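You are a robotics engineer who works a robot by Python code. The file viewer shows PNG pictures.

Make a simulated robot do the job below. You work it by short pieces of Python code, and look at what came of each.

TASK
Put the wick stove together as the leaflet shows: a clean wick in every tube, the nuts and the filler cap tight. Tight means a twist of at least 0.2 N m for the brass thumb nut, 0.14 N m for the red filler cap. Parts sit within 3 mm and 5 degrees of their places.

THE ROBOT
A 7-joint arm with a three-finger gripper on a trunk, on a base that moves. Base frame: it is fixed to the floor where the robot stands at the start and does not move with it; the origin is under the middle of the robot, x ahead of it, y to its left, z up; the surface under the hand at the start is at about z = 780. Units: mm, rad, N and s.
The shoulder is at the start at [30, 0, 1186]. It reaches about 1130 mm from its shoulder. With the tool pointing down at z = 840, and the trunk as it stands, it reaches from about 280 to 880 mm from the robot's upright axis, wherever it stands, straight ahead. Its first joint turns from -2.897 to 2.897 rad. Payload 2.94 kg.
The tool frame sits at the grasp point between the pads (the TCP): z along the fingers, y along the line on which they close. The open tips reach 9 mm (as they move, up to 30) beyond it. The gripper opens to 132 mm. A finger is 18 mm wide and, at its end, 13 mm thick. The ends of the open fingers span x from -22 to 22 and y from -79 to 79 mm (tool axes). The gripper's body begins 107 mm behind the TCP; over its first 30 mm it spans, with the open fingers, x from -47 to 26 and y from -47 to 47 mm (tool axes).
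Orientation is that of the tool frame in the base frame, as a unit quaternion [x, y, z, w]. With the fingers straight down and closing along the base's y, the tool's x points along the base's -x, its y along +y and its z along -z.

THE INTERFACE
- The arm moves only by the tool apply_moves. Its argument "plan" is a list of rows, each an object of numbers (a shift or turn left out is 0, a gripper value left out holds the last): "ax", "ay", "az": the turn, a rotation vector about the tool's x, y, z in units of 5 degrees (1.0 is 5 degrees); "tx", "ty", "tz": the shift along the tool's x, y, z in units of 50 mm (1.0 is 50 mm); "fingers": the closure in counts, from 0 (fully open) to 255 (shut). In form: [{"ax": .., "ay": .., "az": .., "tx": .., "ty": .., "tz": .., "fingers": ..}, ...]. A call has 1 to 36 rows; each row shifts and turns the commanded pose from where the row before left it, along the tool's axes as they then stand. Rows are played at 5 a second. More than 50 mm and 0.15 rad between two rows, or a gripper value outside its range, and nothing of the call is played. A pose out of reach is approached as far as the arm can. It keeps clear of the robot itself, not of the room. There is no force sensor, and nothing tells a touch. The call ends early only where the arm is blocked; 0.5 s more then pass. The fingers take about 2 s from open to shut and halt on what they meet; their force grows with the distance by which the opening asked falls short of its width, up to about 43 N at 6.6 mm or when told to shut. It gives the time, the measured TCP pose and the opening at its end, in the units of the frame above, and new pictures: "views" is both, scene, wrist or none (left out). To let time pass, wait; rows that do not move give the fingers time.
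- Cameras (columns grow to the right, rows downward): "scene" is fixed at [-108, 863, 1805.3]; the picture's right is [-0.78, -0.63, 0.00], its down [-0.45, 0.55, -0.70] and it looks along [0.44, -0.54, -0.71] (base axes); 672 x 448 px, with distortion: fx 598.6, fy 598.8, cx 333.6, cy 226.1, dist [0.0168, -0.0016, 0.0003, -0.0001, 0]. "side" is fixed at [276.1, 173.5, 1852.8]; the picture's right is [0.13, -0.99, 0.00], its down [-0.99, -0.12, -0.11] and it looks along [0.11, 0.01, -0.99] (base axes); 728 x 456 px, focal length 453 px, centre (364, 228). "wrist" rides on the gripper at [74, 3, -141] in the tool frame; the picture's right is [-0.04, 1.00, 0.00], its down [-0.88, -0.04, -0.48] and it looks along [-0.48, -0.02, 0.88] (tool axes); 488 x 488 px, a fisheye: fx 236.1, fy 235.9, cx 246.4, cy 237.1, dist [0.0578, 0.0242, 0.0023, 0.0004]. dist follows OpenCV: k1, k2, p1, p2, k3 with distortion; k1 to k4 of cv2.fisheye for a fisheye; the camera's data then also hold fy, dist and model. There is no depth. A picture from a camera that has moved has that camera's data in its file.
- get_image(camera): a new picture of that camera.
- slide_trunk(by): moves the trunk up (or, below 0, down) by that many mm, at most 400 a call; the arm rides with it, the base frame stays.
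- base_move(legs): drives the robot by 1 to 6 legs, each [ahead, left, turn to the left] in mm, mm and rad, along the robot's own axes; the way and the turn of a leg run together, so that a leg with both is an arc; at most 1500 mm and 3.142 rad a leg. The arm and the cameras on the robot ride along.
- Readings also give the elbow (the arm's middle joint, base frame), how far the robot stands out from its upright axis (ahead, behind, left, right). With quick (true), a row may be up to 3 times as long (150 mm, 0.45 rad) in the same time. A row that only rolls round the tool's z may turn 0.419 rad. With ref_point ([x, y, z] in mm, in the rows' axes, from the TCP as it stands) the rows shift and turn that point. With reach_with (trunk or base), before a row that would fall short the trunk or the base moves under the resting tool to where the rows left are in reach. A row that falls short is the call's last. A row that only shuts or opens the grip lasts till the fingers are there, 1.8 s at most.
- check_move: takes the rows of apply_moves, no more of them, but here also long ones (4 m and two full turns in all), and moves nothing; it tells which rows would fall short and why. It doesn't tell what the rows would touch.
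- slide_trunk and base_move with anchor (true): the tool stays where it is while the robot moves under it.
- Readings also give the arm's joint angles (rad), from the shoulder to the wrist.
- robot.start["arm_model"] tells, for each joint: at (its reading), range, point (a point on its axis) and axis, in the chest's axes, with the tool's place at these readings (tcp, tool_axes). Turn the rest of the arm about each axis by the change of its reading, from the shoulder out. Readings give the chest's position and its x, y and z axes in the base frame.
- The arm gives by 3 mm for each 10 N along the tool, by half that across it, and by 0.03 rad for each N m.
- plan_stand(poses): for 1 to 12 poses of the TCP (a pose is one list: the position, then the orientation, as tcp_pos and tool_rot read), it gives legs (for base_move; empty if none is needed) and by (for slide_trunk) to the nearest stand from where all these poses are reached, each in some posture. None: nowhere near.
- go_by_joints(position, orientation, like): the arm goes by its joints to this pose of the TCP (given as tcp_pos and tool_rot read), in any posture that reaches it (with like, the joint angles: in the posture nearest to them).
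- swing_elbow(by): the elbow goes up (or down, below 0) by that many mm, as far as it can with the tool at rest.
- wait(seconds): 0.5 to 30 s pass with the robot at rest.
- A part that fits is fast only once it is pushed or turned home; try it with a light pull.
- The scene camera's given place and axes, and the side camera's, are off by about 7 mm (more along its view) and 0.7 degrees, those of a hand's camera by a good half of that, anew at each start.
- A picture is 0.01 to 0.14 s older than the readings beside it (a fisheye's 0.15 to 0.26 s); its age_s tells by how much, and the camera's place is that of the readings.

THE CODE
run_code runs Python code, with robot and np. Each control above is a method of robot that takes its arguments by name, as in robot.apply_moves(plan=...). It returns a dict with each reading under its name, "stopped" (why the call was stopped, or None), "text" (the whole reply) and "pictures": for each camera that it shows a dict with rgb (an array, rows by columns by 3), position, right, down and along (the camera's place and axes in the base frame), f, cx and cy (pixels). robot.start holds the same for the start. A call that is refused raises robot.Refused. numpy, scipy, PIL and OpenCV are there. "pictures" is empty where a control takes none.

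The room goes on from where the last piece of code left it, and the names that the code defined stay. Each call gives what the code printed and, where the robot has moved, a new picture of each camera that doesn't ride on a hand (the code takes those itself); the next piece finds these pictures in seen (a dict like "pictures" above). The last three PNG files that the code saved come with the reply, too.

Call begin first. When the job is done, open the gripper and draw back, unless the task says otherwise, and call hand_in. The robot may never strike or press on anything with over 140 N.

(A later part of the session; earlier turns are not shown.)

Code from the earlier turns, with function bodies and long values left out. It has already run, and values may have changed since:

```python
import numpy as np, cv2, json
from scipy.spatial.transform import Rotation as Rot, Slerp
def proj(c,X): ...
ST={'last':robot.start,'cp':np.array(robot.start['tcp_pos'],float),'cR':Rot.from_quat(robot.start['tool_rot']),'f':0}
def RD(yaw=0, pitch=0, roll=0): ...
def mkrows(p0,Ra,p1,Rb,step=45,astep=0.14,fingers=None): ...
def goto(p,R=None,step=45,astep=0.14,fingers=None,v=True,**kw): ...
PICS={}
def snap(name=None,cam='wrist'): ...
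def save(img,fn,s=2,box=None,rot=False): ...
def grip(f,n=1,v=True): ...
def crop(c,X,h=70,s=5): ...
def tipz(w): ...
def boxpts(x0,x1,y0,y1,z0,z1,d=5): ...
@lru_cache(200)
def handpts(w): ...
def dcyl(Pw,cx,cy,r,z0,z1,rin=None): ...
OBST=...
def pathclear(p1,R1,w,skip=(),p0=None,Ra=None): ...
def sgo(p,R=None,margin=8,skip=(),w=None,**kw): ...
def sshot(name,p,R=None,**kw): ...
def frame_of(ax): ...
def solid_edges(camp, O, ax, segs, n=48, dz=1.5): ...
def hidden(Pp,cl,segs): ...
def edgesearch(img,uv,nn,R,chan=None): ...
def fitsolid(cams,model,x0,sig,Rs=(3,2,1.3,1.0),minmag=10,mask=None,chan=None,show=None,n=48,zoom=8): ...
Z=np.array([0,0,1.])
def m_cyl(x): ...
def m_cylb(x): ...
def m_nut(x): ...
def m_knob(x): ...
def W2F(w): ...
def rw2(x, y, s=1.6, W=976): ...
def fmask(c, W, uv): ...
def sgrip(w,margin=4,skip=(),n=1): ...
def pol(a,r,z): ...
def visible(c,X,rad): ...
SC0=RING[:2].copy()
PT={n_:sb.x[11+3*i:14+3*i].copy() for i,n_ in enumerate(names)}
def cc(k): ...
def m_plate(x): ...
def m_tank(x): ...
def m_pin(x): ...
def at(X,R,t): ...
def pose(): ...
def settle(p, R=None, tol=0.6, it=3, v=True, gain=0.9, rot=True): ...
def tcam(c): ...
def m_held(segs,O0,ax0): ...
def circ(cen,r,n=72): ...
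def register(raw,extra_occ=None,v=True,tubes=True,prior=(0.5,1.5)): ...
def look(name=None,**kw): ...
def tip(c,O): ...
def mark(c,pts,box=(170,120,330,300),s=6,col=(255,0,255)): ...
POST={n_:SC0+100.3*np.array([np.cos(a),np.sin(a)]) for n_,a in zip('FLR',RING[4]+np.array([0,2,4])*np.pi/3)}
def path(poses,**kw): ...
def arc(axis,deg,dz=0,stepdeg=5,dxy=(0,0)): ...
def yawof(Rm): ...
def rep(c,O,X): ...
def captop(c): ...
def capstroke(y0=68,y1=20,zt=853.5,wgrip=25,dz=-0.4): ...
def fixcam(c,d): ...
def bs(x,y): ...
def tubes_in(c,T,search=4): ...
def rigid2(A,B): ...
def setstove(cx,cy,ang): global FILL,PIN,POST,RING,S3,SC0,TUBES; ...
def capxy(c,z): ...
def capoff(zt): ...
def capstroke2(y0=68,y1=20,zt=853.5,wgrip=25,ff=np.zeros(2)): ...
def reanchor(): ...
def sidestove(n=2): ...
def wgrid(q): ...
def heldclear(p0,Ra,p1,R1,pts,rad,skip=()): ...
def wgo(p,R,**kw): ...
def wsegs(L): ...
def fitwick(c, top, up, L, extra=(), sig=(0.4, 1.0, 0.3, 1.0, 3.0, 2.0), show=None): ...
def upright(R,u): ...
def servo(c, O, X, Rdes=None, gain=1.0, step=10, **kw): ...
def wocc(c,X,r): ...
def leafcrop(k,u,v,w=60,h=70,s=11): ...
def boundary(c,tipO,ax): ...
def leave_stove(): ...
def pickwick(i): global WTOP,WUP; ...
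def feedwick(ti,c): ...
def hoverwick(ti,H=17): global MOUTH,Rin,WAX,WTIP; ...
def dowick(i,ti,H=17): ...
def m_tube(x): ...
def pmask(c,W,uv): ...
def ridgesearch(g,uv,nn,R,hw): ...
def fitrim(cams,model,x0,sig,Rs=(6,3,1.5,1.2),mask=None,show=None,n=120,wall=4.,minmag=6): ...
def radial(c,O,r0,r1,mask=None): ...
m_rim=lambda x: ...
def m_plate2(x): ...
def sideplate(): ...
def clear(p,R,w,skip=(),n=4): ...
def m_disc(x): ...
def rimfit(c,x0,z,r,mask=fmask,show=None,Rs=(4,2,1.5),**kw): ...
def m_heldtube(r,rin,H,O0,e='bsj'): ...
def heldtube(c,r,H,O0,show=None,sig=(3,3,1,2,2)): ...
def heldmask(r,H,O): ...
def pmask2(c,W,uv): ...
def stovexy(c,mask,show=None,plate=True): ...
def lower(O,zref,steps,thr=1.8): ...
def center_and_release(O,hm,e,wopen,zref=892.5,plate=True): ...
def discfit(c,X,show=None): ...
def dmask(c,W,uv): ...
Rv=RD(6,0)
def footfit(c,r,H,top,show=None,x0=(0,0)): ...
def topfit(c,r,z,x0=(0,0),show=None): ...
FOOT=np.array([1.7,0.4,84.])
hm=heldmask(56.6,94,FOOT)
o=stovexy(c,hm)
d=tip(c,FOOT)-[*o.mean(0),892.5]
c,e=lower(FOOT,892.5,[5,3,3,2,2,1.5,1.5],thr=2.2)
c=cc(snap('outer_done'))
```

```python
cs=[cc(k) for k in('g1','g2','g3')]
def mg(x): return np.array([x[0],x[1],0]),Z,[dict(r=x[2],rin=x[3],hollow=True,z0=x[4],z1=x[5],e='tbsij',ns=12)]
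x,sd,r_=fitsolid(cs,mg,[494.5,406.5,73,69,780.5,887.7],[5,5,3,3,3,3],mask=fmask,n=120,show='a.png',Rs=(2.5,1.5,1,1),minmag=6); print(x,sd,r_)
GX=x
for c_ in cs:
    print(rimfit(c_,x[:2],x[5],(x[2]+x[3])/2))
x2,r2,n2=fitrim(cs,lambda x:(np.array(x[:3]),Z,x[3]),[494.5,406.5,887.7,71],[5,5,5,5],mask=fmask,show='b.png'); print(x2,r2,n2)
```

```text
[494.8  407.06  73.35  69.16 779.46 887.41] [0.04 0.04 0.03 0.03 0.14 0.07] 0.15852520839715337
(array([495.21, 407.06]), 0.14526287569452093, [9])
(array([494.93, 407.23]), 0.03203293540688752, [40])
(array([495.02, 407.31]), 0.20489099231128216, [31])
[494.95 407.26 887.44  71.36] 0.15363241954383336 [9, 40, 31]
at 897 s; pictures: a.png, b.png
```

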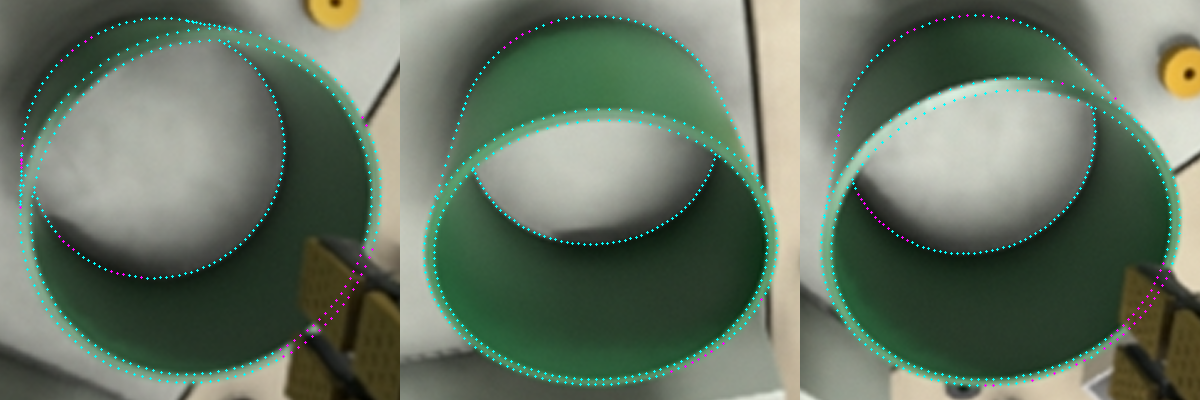

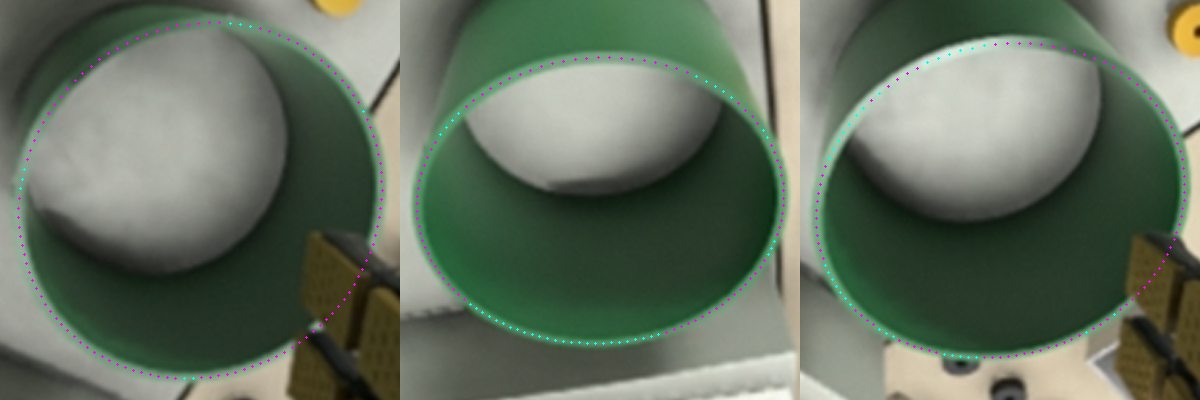

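```python
GC=np.array([494.9,407.2]); OBST['green']=(*GC,73.4,780,887.5,69.2)
sgo([530,360,960],RD(40)); sgrip(32); reanchor()
az=np.radians(310); GP=np.array([GC[0]+69.45*np.cos(az),GC[1]+69.45*np.sin(az),904.1])
sgo(GP+[0,0,25],RD(40)); c=settle(GP+[0,0,25],RD(40))
x,sd,r_=fitsolid([c],lambda x:mg([x[0],x[1],73.35,69.16,780,887.4]),GC,[5,5],mask=fmask,n=120,Rs=(2.5,1.5,1,1),minmag=6,show='a.png'); print(x,sd,r_)
print(clear(GP,RD(40),32))
save(c['rgb'],'b.png',2)
```

```text
clear (59.4, 'tips', 'green', np.float64(0.0))
t 898.1 tcp [531.1, 360.3, 959.7] err [ 1.1  0.3 -0.3] [-0.04  0.11 -0.12] w 130.0
grip 193 w 32.2 t 900.0
clear (16.3, 'tips', 'green', np.float64(1.0))
t 901.2 tcp [539.6, 354.0, 929.3] err [0.06 0.   0.2 ] [-0.04  0.11 -0.12] w 32.2
 settle 0 [ 0.57  0.11 -0.55] [0.01 0.01 0.11]
[494.88 408.18] [0.04 0.05] 0.20074870196994815
[(11.4, 'tips', 'green'), (14.1, 'fing', 'green'), (81.4, 'tips', 'leaflet'), (83.7, 'fing', 'leaflet')]
at 902 s; pictures: scene, side, a.png, b.png
```

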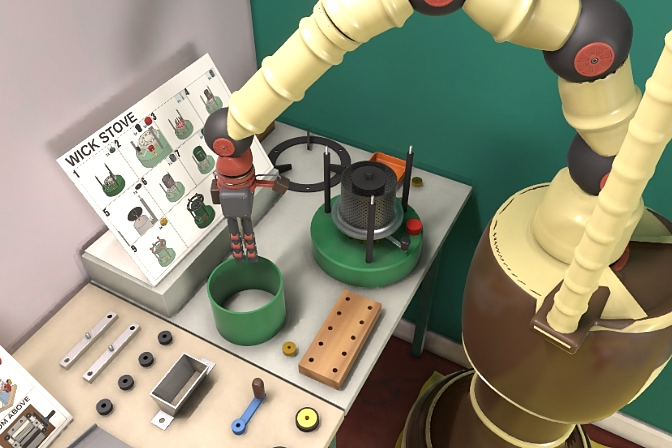

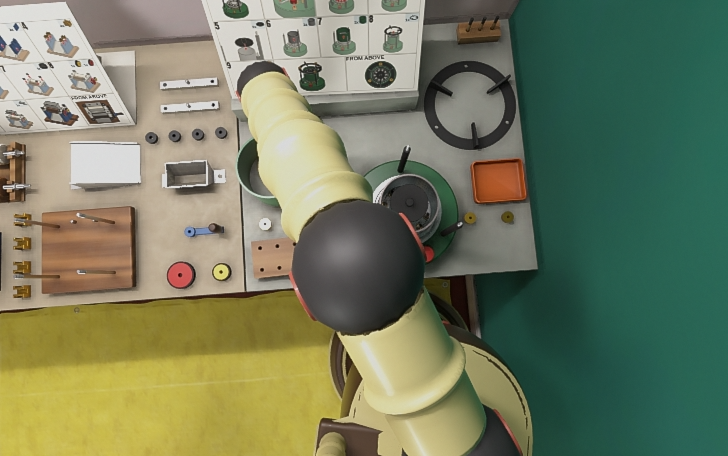

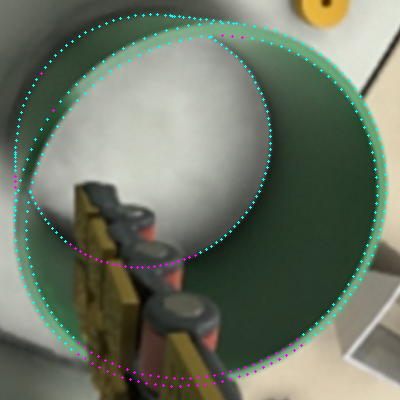

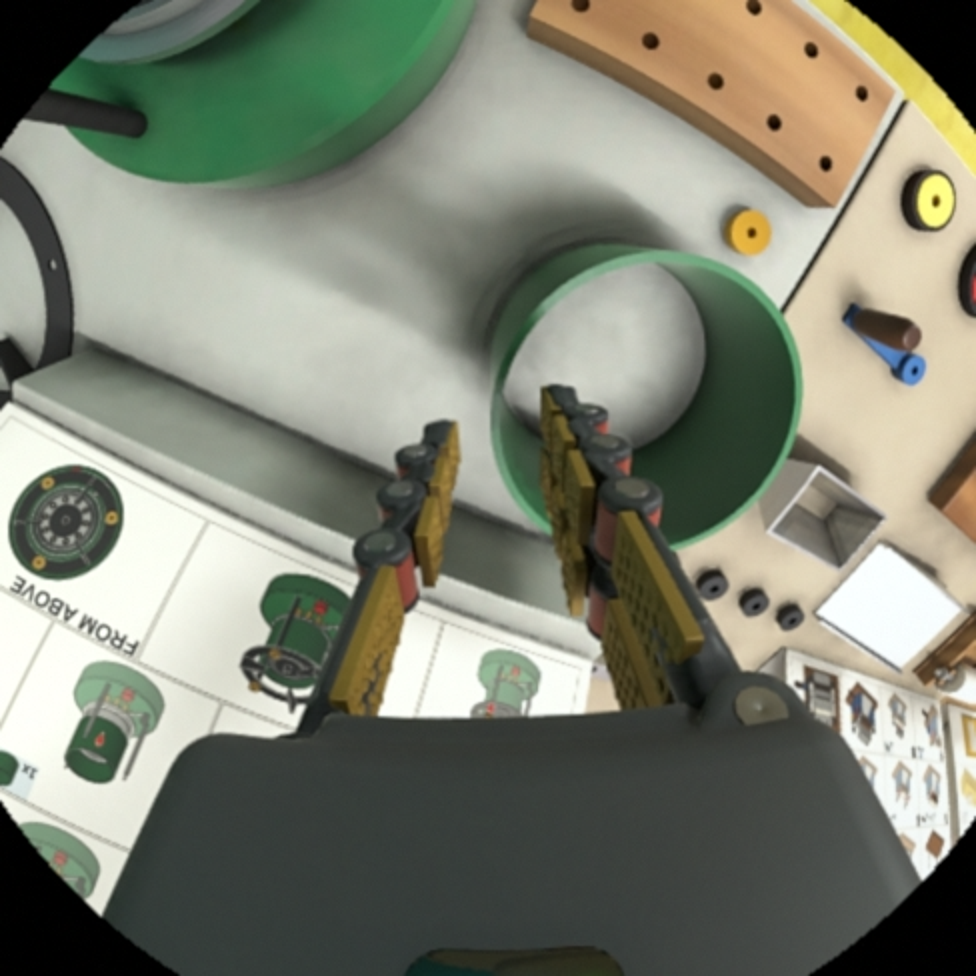

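```python
GP=np.array([x[0]+69.45*np.cos(az),x[1]-0.3+69.45*np.sin(az),904.1])
servo(c,[0,0,0],GP,RD(40),step=12); c=settle(GP,RD(40),tol=0.5)
grip(W2F(14),1); grip(255,3)
CSEG=[dict(r=73.35,rin=69.16,hollow=True,z0=0,z1=107.4,e='tbsij',ns=12)]
def casefit(c,x0=None,show=None,Rs=(4,2.5,1.5,1)):
    # top centre in tool frame + tilt
    def m(x):
        ax=np.array([np.tan(np.radians(x[3])),np.tan(np.radians(x[4])),-1]); ax/=np.linalg.norm(ax)
        return np.array(x[:3])-107.4*ax,ax,CSEG
    x0=[0,69.45,16.7,0,0] if x0 is None else x0
    x,sd,r_=fitsolid([tcam(c)],m,x0,[5,5,5,5,5],mask=fmask,n=120,Rs=Rs,minmag=6,show=show)
    return x,m(x)[0],m(x)[1],r_
ST['last']=robot.wait(seconds=0.5); c=cc(snap('gc0')); print(casefit(c,show='a.png'), c['tp']-ST['cp'])
goto(ST['cp']+[0,0,8],step=4); ST['last']=robot.wait(seconds=1); c=cc(snap('gc1')); print(casefit(c,show='b.png'), c['tp']-ST['cp'],c['w'])
save(c['rgb'],'c.png',2)
```

```text
settle 0 [0.46 0.06 0.57] [-0.02 -0.03  0.11]
 settle 1 [ 0.03 -0.48  0.05] [0.03 0.02 0.06]
grip 228 w 14.0 t 905.1
grip 255 w 7.0 t 906.9
(array([-0.04, 69.53, 16.  ,  0.14, -0.04]), array([ -0.29,  69.6 , 123.4 ]), array([ 0., -0., -1.]), 0.11508224649189766) [-1.47  0.79  0.61]
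t 908.4 tcp [539.8, 353.6, 912.5] err [-0.71 -1.24  0.44] [-0.47 -0.04 -0.23] w 7.0
(array([-0.05, 69.57, 16.62,  0.13,  0.49]), array([ -0.29,  68.64, 124.02]), array([ 0.  ,  0.01, -1.  ]), 0.13148353218030545) [-0.43  0.23 -1.11] 7.0
at 909 s; pictures: scene, side, a.png, b.png, c.png
```

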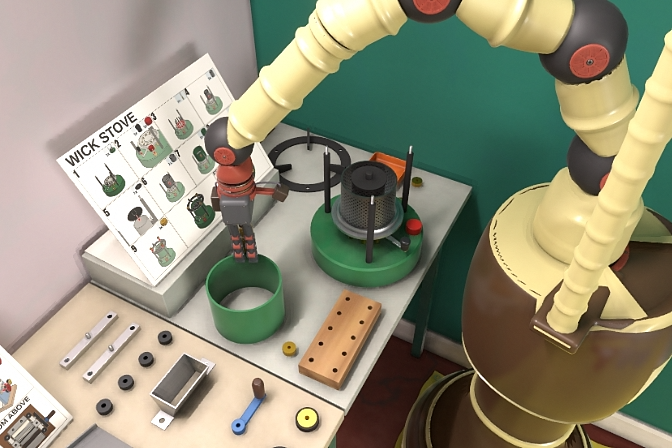

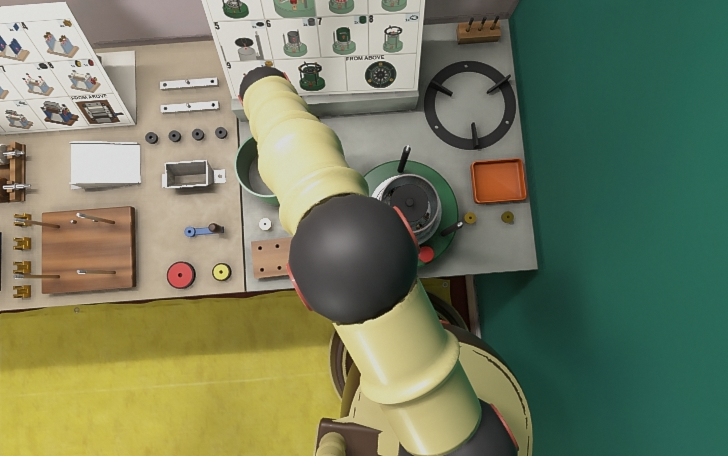

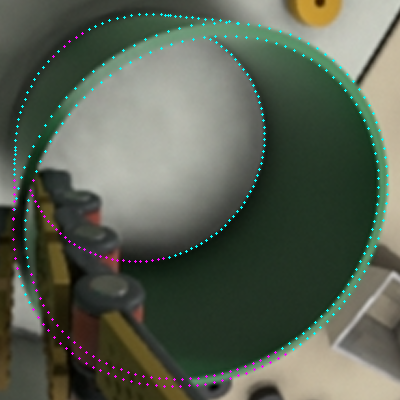

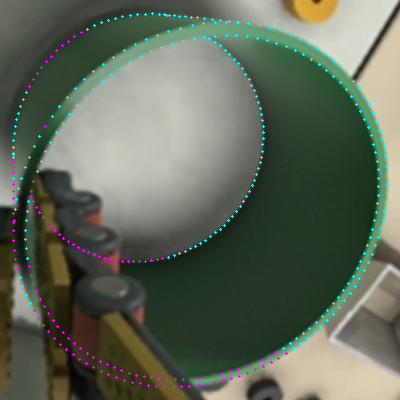

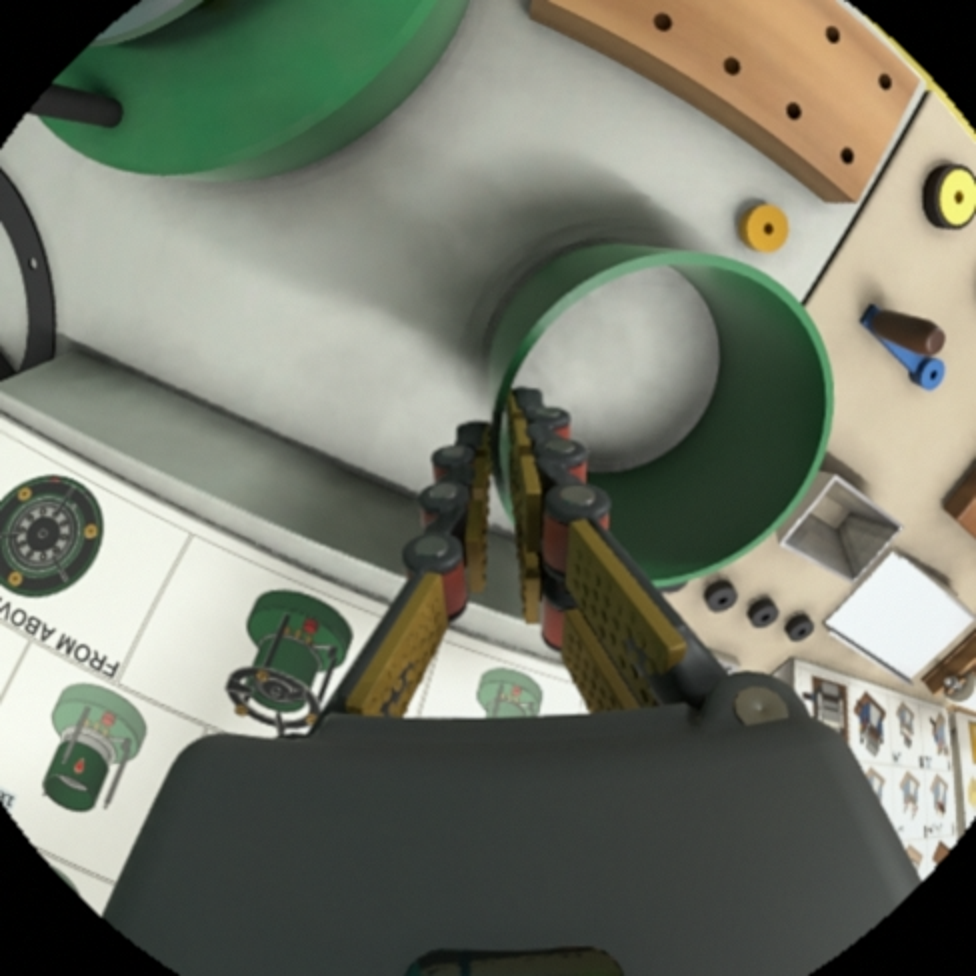

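```python
ST['last']=robot.wait(seconds=6); c=cc(snap()); xk=casefit(c); print(xk)
for d in([0,0,8],[0,0,-8],[6,-6,0],[-6,6,0],[0,0,8],[0,0,-8]): goto(ST['cp']+d,step=10,v=False)
ST['last']=robot.wait(seconds=1); c=cc(snap()); xk=casefit(c); print(xk,c['w'], tip(c,xk[1]))
```

```text
(array([-0.02, 69.64, 16.86,  0.17,  0.64]), array([ -0.34,  68.45, 124.25]), array([ 0.  ,  0.01, -1.  ]), 0.12338490633609833)
(array([-0.06, 69.66, 17.08,  0.15,  0.77]), array([ -0.33,  68.21, 124.47]), array([ 0.  ,  0.01, -1.  ]), 0.12405697512864738) 7.0 [496.32 408.12 787.66]
at 920 s; pictures: scene, side
```

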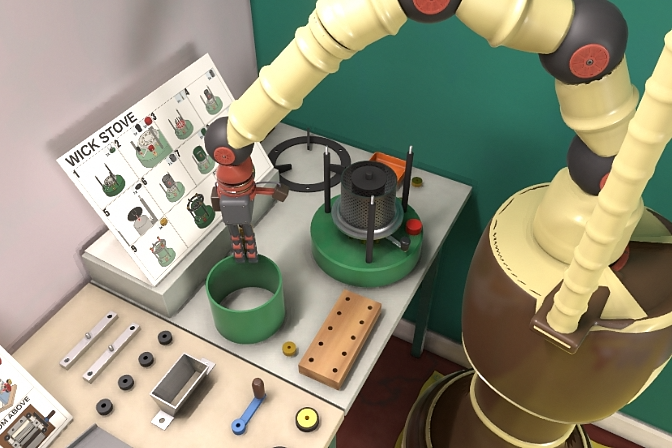

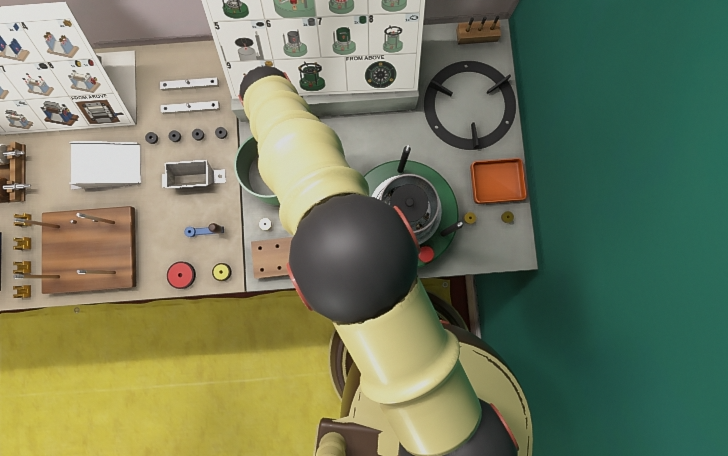

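```python
SCm=np.array([429.85,102.2])
tg=np.array([SCm[0]+69.0*np.cos(az),SCm[1]+69.0*np.sin(az),1178])
print(robot.check_move(plan=mkrows(ST['cp'],ST['cR'],[*ST['cp'][:2],1178],ST['cR'],150,.4,None)+mkrows(np.array([*ST['cp'][:2],1178]),ST['cR'],tg,ST['cR'],150,.4,None))['text'][:300])
del OBST['green']
def smooth(p,R=None,vmax=25,acc=6):
    R=ST['cR'] if R is None else R; p=np.array(p,float); p0=ST['cp'].copy(); Ra=ST['cR']; rv=(Ra.inv()*R).as_rotvec()
    L=max(np.linalg.norm(p-p0),np.linalg.norm(rv)*250); n=max(2,int(np.ceil(max(L*np.pi/2/vmax,np.pi*np.sqrt(L/2/acc)))))
    s=(1-np.cos(np.pi*np.arange(1,n+1)/n))/2
    return path([(p0+(p-p0)*k,Ra*Rot.from_rotvec(rv*k)) for k in s])
smooth([*ST['cp'][:2],1178]); smooth(tg)
ST['last']=robot.wait(seconds=0.5); c=cc(snap('gc2')); xk=casefit(c,xk[0],show='a.png'); print(xk,c['w'],tip(c,xk[1]),c['tR']@xk[2])
save(c['rgb'],'c.png',2)
```

```text
every row is in reach
(array([-0.08, 69.87, 17.51,  0.23,  0.9 ]), array([ -0.5 ,  68.18, 124.89]), array([ 0.  ,  0.02, -1.  ]), 0.12237079684770269) 7.0 [ 429.37  100.98 1052.43] [-0.01  0.01  1.  ]
at 929 s; pictures: scene, side, a.png, c.png
```

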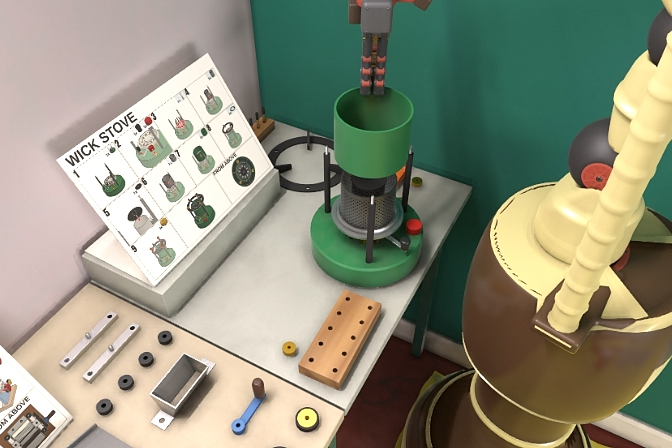

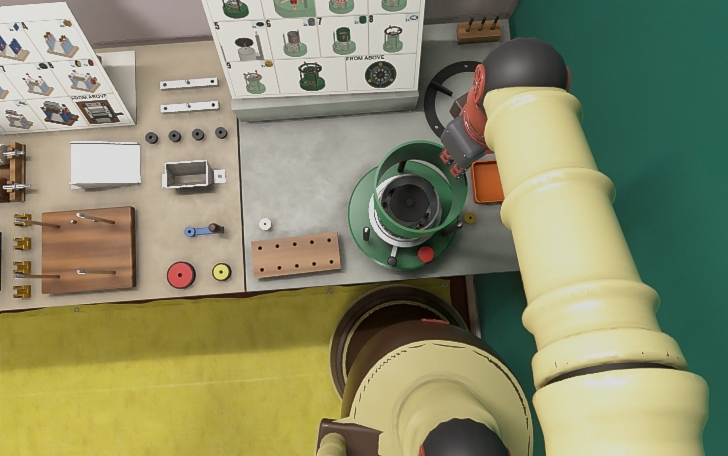

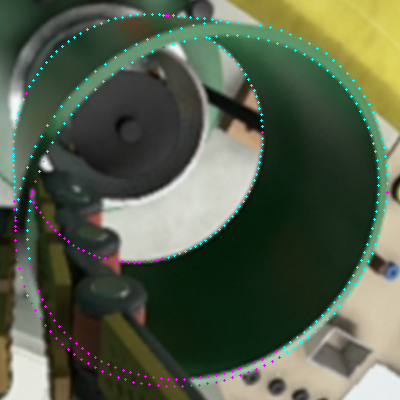

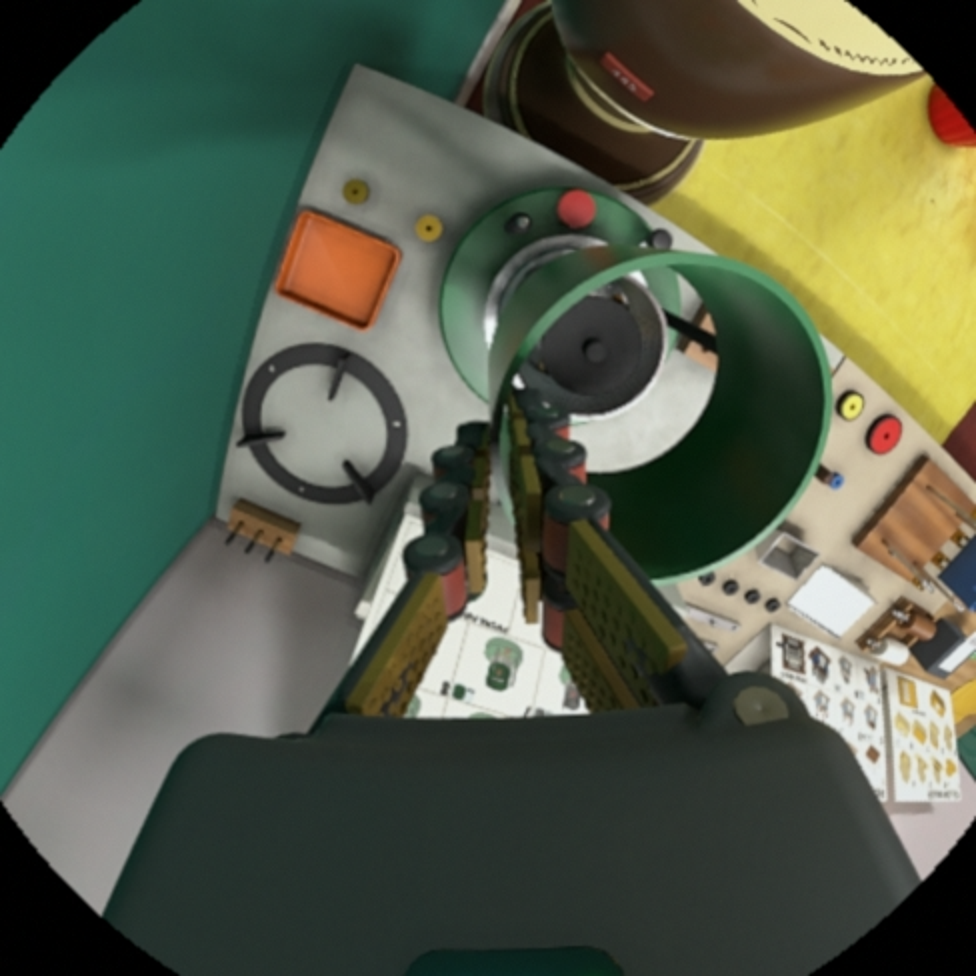

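```python
def level(c,ax):
    a=c['tR']@ax; v=np.cross(a,[0,0,1.]); return Rot.from_rotvec(v)*Rot.from_matrix(c['tR'])
servo(c,xk[1],[*SCm,1000],level(c,xk[2]),step=15)
ST['last']=robot.wait(seconds=0.5); c=cc(snap()); xk=casefit(c,xk[0],Rs=(2,1.3,1)); print(xk[0],tip(c,xk[1]),np.degrees(c['tR']@xk[2])[:2])
d=tip(c,xk[1])[:2]-SCm; assert np.abs(d).max()<4
servo(c,xk[1],[*SCm,908],level(c,xk[2]),step=14)
ST['last']=robot.wait(seconds=0.5); c=cc(snap('gc3')); xk=casefit(c,xk[0],Rs=(2,1.3,1),show='a.png'); print(xk[0],tip(c,xk[1]),np.degrees(c['tR']@xk[2])[:2])
hmg=heldmask(71.3,107.4,xk[1])
print(stovexy(c,hmg,show='b.png'), rimfit(c,SC0,986.7,56.6,mask=lambda c,W,uv:fmask(c,W,uv)))
save(c['rgb'],'c.png',2)
```

```text
[-0.09 69.84 17.56  0.21  0.9 ] [ 429.95  101.81 1001.33] [-0.    0.12]
[-0.09 69.81 17.61  0.2   0.92] [430.8  103.42 907.87] [0.01 0.12]
[[430.57 102.48]
 [430.6  101.94]] (array([430.33, 103.51]), 0.13216076751335823, [69])
at 933 s; pictures: scene, side, a.png, b.png, c.png
```

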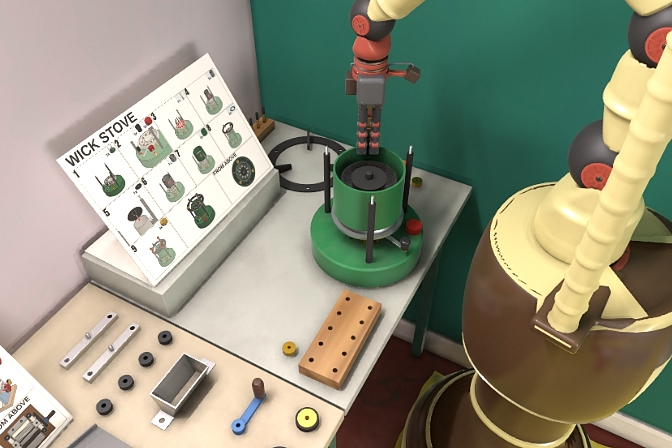

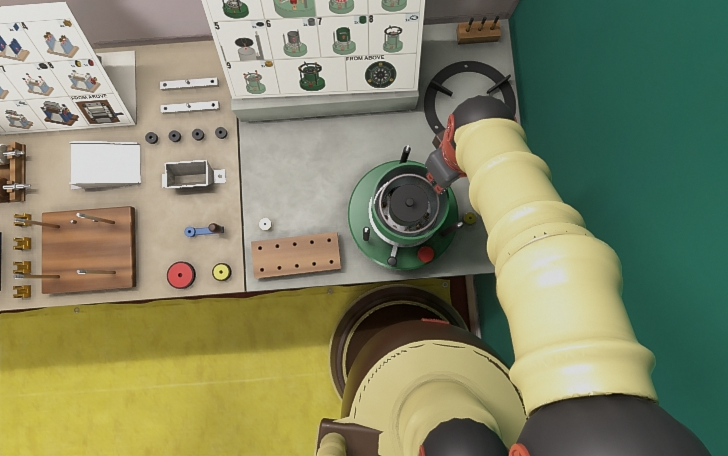

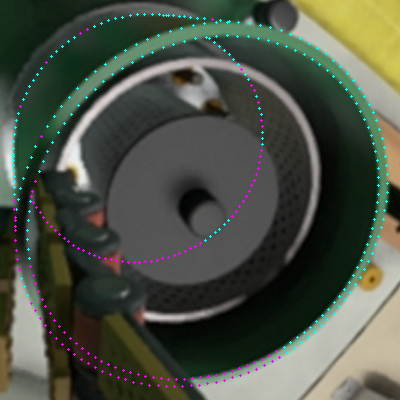

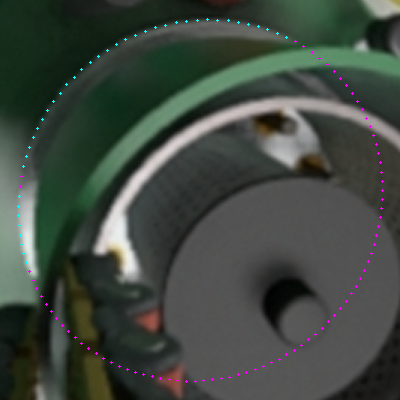

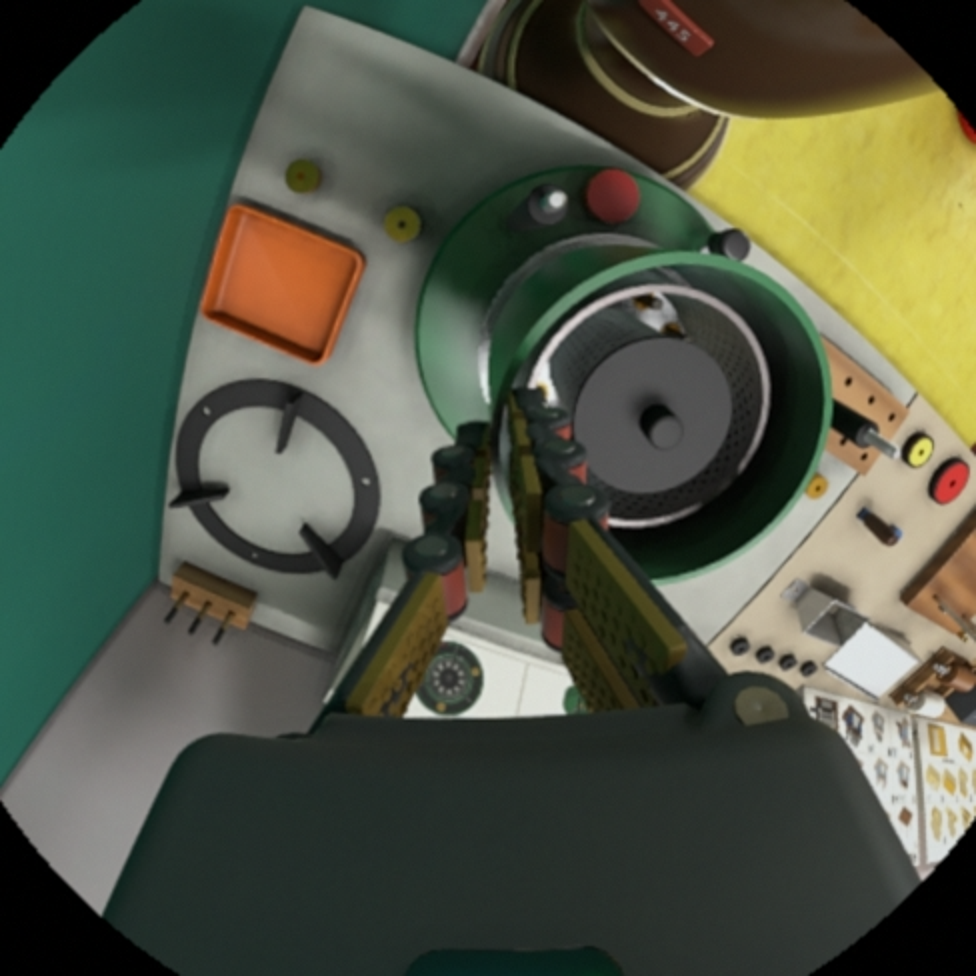

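```python
goto(ST['cp']+[-0.2,-0.9,0],v=False)
c,e=lower(xk[1],892.5,[6,4,3,2,1.5,1.0],thr=1.6)
xk2=casefit(c,xk[0],Rs=(2,1.3,1),show='a.png'); print(xk2[0],tip(c,xk2[1]),np.degrees(c['tR']@xk2[2])[:2], 'tip z',tip(c,[0,10,28.2]))
print(stovexy(c,hmg), rimfit(c,SC0,986.7,56.6))
save(c['rgb'],'c.png',2)
```

```text
down 6 height 9.73 err [ 0.65 -0.47  0.55] w 7.0
  down 4 height 4.67 err [-0.72 -0.16 -0.54] w 7.0
  down 3 height 2.82 err [-0.49 -0.39  0.59] w 7.0
  down 2 height 0.03 err [ 0.25 -0.74 -0.21] w 7.0
  down 1.5 height -0.07 err [-0.52 -1.3   1.14] w 7.0
  down 1.0 height -0.06 err [-0.34 -1.43  2.12] w 7.0
[-0.11 69.76 17.53  0.15  0.81] [428.71 101.18 892.52] [ 0.11 -0.07] tip z [467.27  55.45 988.27]
[[429.77 101.42]
 [429.71 100.77]] (array([429.35, 102.49]), 0.1415187364275562, [72])
at 940 s; pictures: scene, side, a.png, c.png
```

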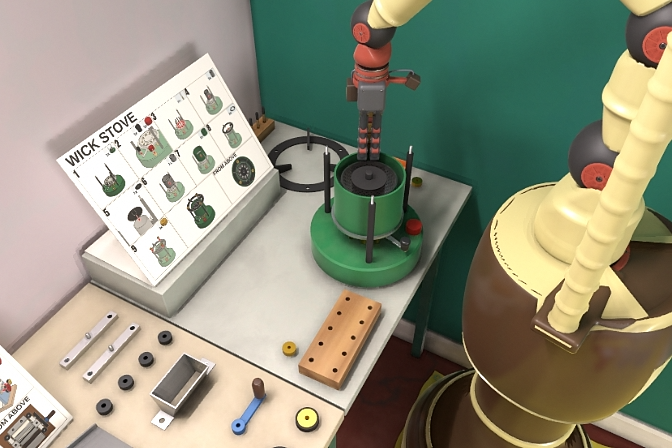

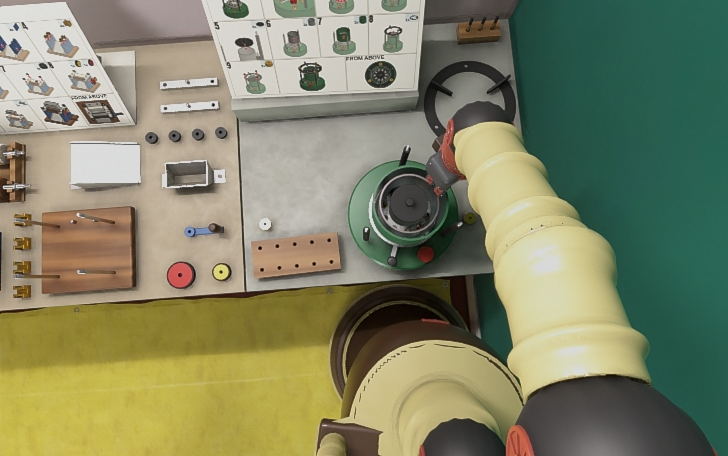

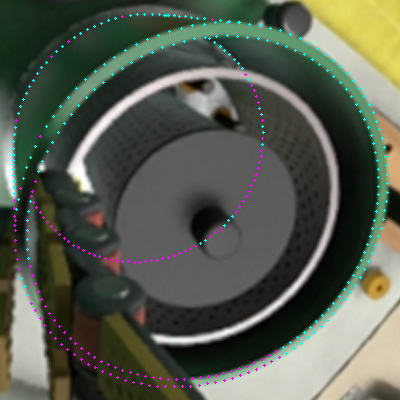

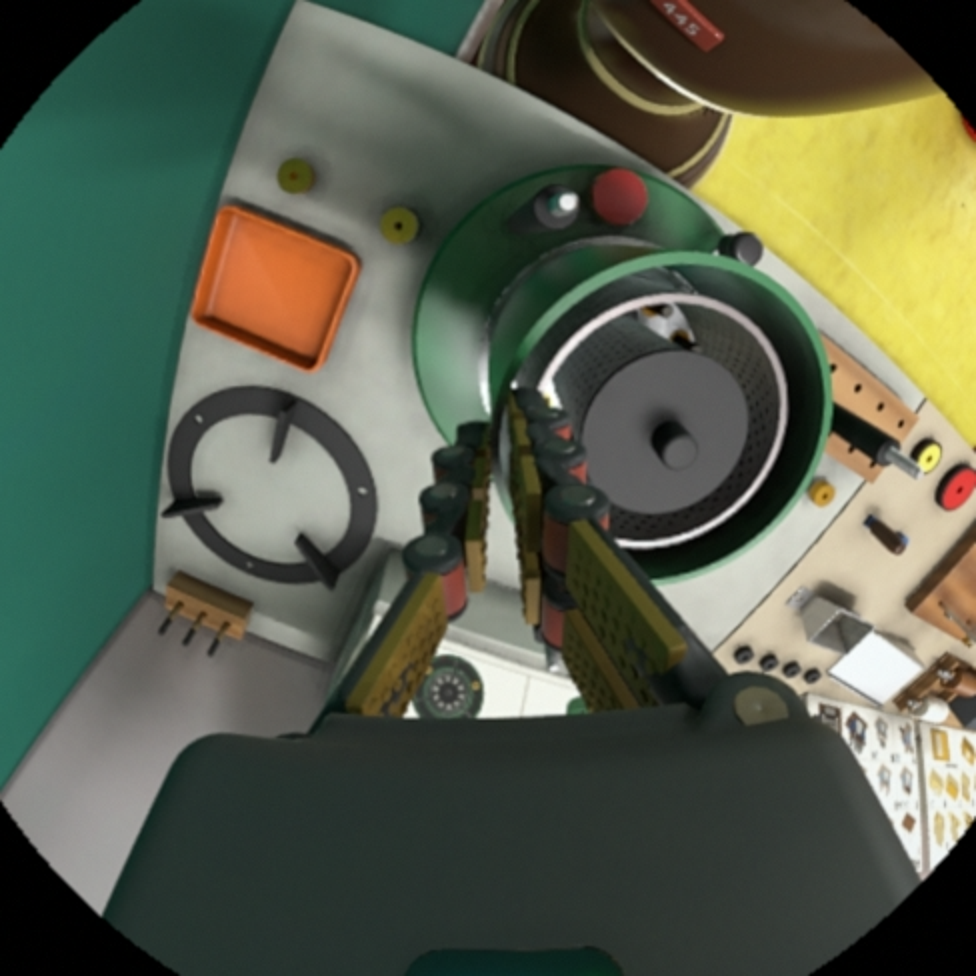

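```python
O=xk2[1]
goto(ST['cp']+[0,0,e[2]+1.3],v=False)
for it in range(3):
    ST['last']=robot.wait(seconds=0.5); c=cc(snap()); xk2=casefit(c,xk2[0],Rs=(1.5,1)); O=xk2[1]; o=stovexy(c,hmg); o=o[0]*.7+o[1]*.3; d=tip(c,O)-[*o,892.5]; print('  off',d)
    if np.abs(d[:2]).max()<0.5: break
    goto(ST['cp']-[d[0]*.9,d[1]*.9,0],v=False)
goto(ST['cp']+[0,0,-1.3],v=False); grip(W2F(16),2)
goto(ST['cp']+[0,0,25],step=8)
goto(ST['cp']+[0,0,45],step=20)
OBST['s_case']=(*SC0,73.4,892,1000)
sgo([SC0[0],SC0[1],1095],RD(10)); sgrip(120)
ST['last']=robot.wait(seconds=0.5); c=cc(snap('case_done'))
x,sd,r_=fitsolid([c],lambda x:mg([x[0],x[1],73.35,69.16,892.5,x[2]]),[*SC0,999.9],[5,5,5],mask=fmask,n=120,Rs=(2.5,1.5,1,1),minmag=6,show='a.png'); print(x,sd,r_)
print(stovexy(c,pmask2,show='b.png'), rimfit(c,SC0,986.7,56.6))
save(c['rgb'],'c.png',2)
```

```text
off [-0.51 -0.58  1.06]
  off [0.06 0.99 0.64]
  off [-0.15 -0.04  1.24]
grip 224 w 16.2 t 945.8
t 947.0 tcp [475.1, 49.6, 1039.9] err [-1.42  1.05 -0.86] [ 0.04  0.02 -0.08] w 16.4
t 948.1 tcp [475.8, 47.7, 1085.9] err [-0.72 -0.85  0.14] [ 0.08 -0.08 -0.08] w 16.4
clear (56.6, 'tips', 's_case', np.float64(0.0))
t 949.3 tcp [429.7, 101.9, 1094.5] err [-0.21  0.21 -0.5 ] [ 0.1   0.12 -0.02] w 16.4
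grip 23 w 119.8 t 951.4
[430.99 101.17 999.76] [0.06 0.05 0.11] 0.15714791572830716
[[430.48 100.71]
 [430.33 100.61]] (array([430.49, 101.91]), 0.16749173567373077, [108])
at 952 s; pictures: scene, side, a.png, b.png, c.png
```

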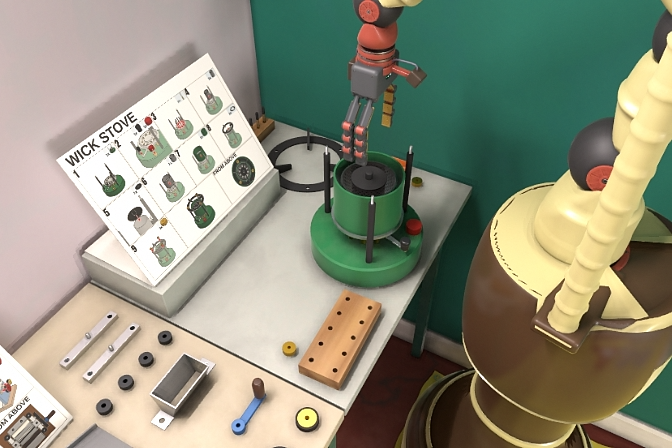

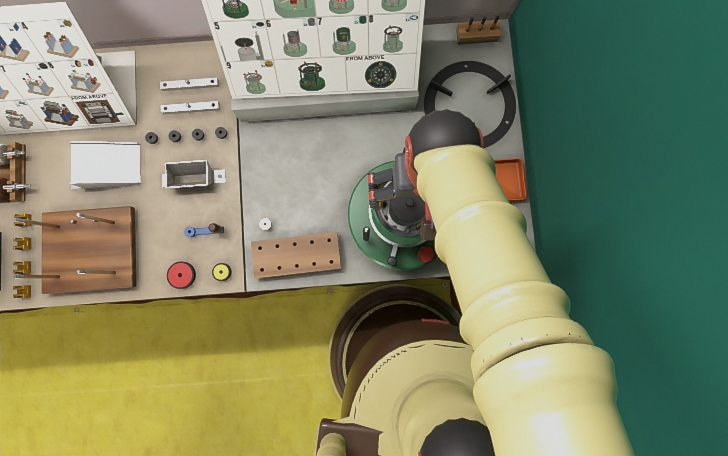

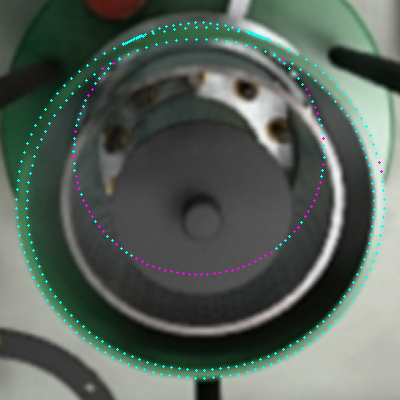

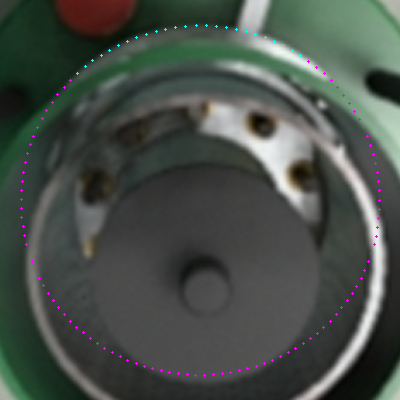

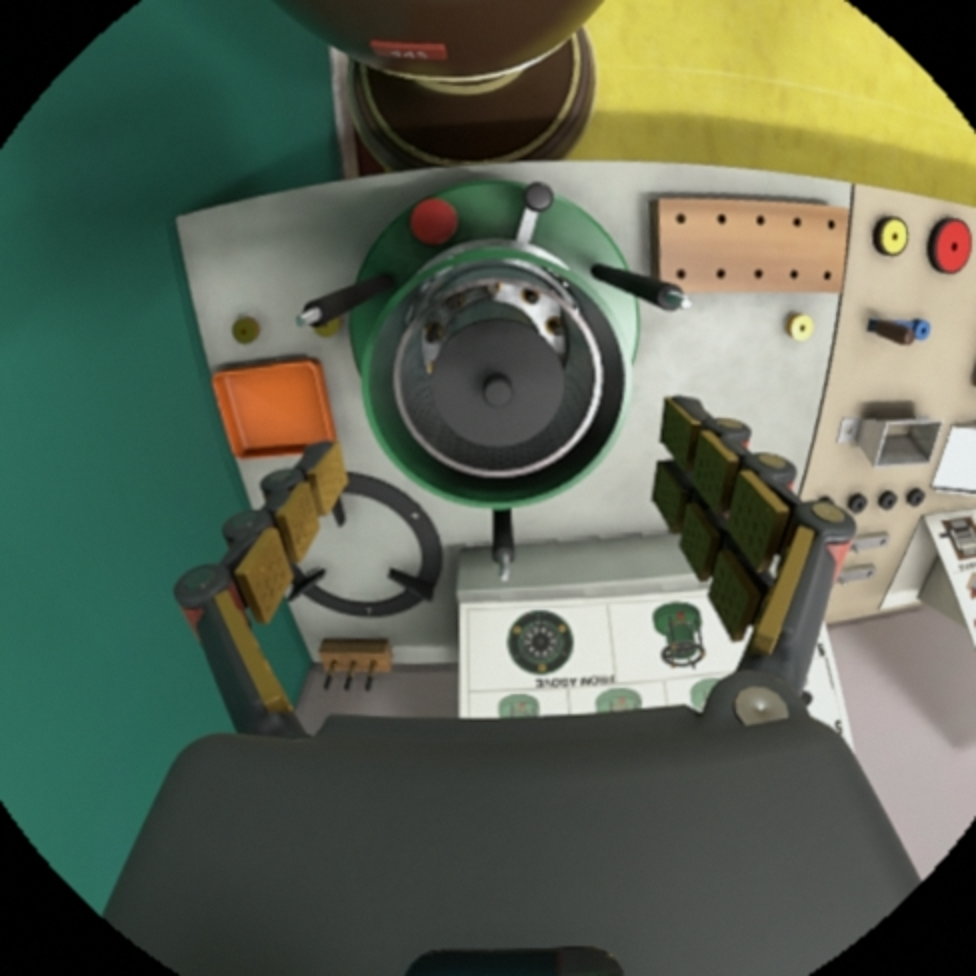

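```python
print([k for k in PICS if k[0] in 'lL'])
print(POST, PT.keys())
views={'sF':([500,110,1065],RD(10,20)),'sF2':([520,150,1065],RD(-60,15)),'sL':([400,170,1065],RD(100,15)),'sR':([410,30,1065],RD(-70,15))}
for k,(p,R) in views.items():
    sgo(p,R); ST['last']=robot.wait(seconds=0.5); snap(k)
im=[PICS[k]['rgb'] for k in views]
save(np.vstack([np.hstack(im[:2]),np.hstack(im[2:])]),'a.png',1)
```

```text
['leaf0', 'leaf1', 'leaf2', 'leaf3', 'lv0', 'lv1', 'lv2']
{'F': array([528.65, 119.29]), 'L': array([365.29, 178.4 ]), 'R': array([395.78,   7.37])} dict_keys(['cap', 'nutA', 'nutB', 'nutC', 'h0', 'h1', 'h2', 'fill'])
clear (45.0, 'tips', 's_case', np.float64(1.0))
t 953.0 tcp [498.1, 111.5, 1066.2] err [-1.9  1.5  1.2] [-0.13  0.46 -0.23] w 119.8
clear (45.0, 'tips', 's_case', np.float64(0.0))
t 955.7 tcp [518.8, 149.9, 1065.0] err [-1.2 -0.1 -0. ] [-0.02 -0.13 -0.15] w 119.8
clear (15.3, 'tips', 'studL', np.float64(0.75))
t 960.6 tcp [399.3, 170.3, 1065.6] err [-0.7  0.3  0.6] [-0.24  0.    0.39] w 119.8
clear (17.5, 'tips', 'studL', np.float64(0.47))
t 965.9 tcp [410.1, 31.3, 1064.7] err [ 0.1  1.3 -0.3] [ 0.23 -0.02  0.13] w 119.8
at 966 s; pictures: scene, side, a.png
```

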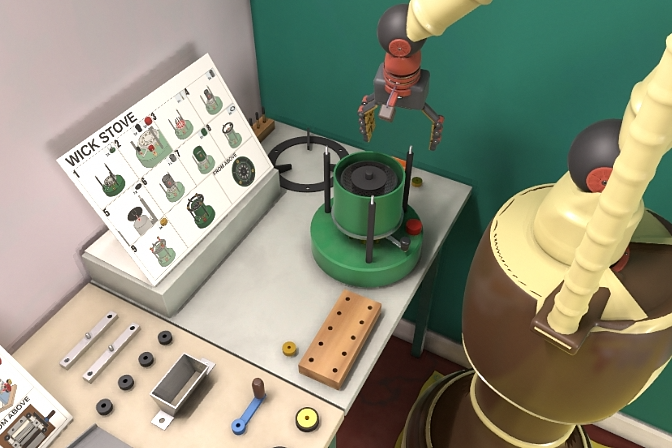

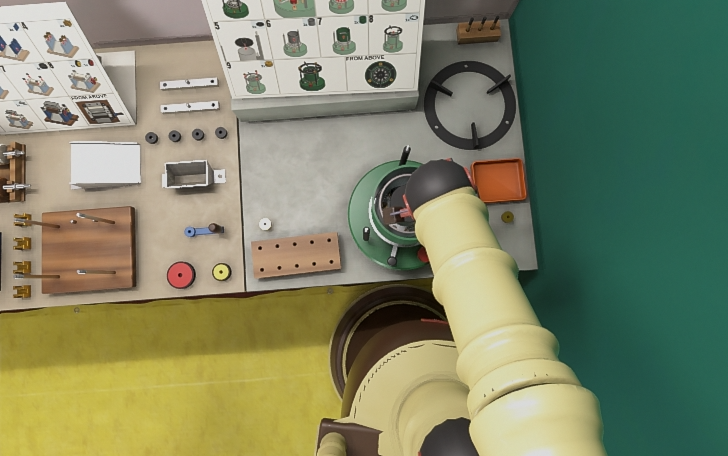

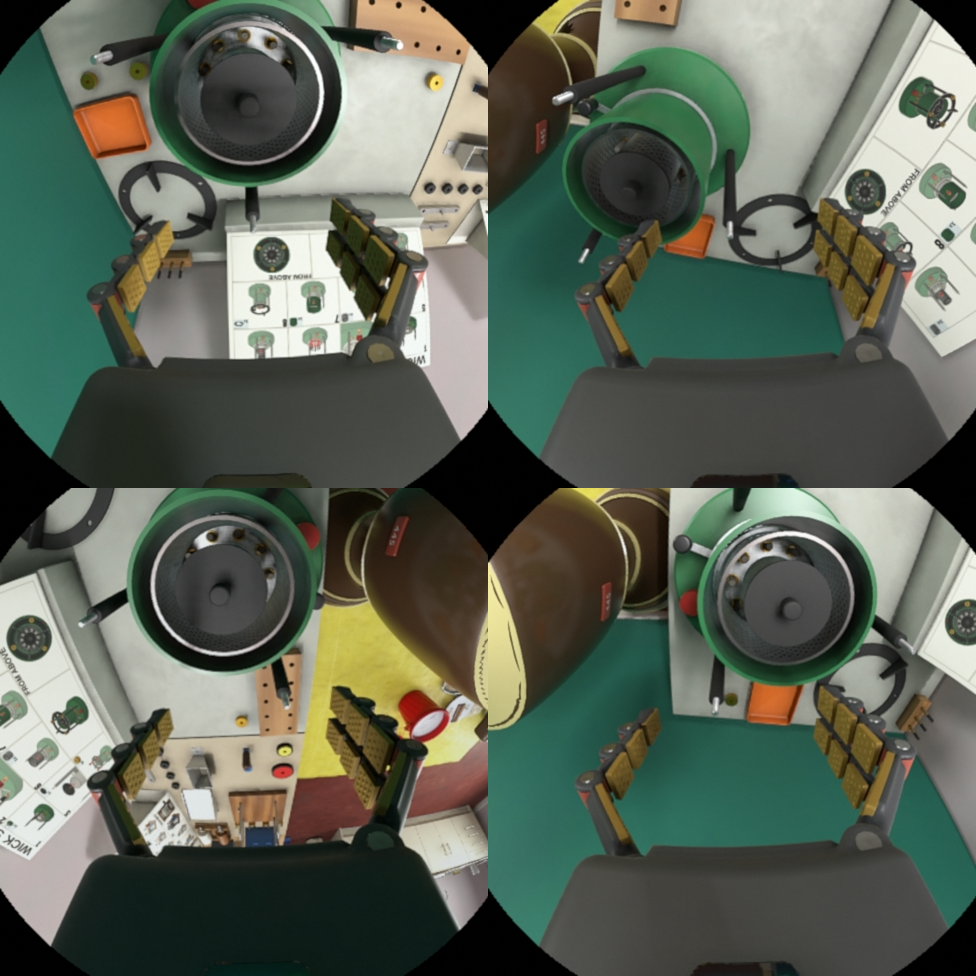

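```python
ks=['sF','sF2','sL','sR','case_done']; cs=[cc(k) for k in ks]
def cropat(c,X,half,size=240):
    uv=proj(c,np.array([X],float))[0]; d=np.linalg.norm(np.array(X)-c['position']); h=half*c['f']/d; z=size/(2*h)
    M=np.array([[z,0,size/2-z*uv[0]],[0,z,size/2-z*uv[1]]]); return cv2.warpAffine(c['rgb'],M,(size,size),flags=cv2.INTER_CUBIC),M
rows=[]
for n in 'FLR':
    r=[]
    for c_ in cs:
        im,M=cropat(c_,[*POST[n],1018],22)
        for z_ in(1012,1030):
            p=M@[*proj(c_,np.array([[*POST[n],z_]]))[0],1]; cv2.circle(im,tuple(np.round(p).astype(int)),2,(255,0,0),-1)
        r.append(im)
    rows.append(np.hstack(r))
save(np.vstack(rows),'a.png',1)
```

```text
at 966 s; pictures: a.png
```

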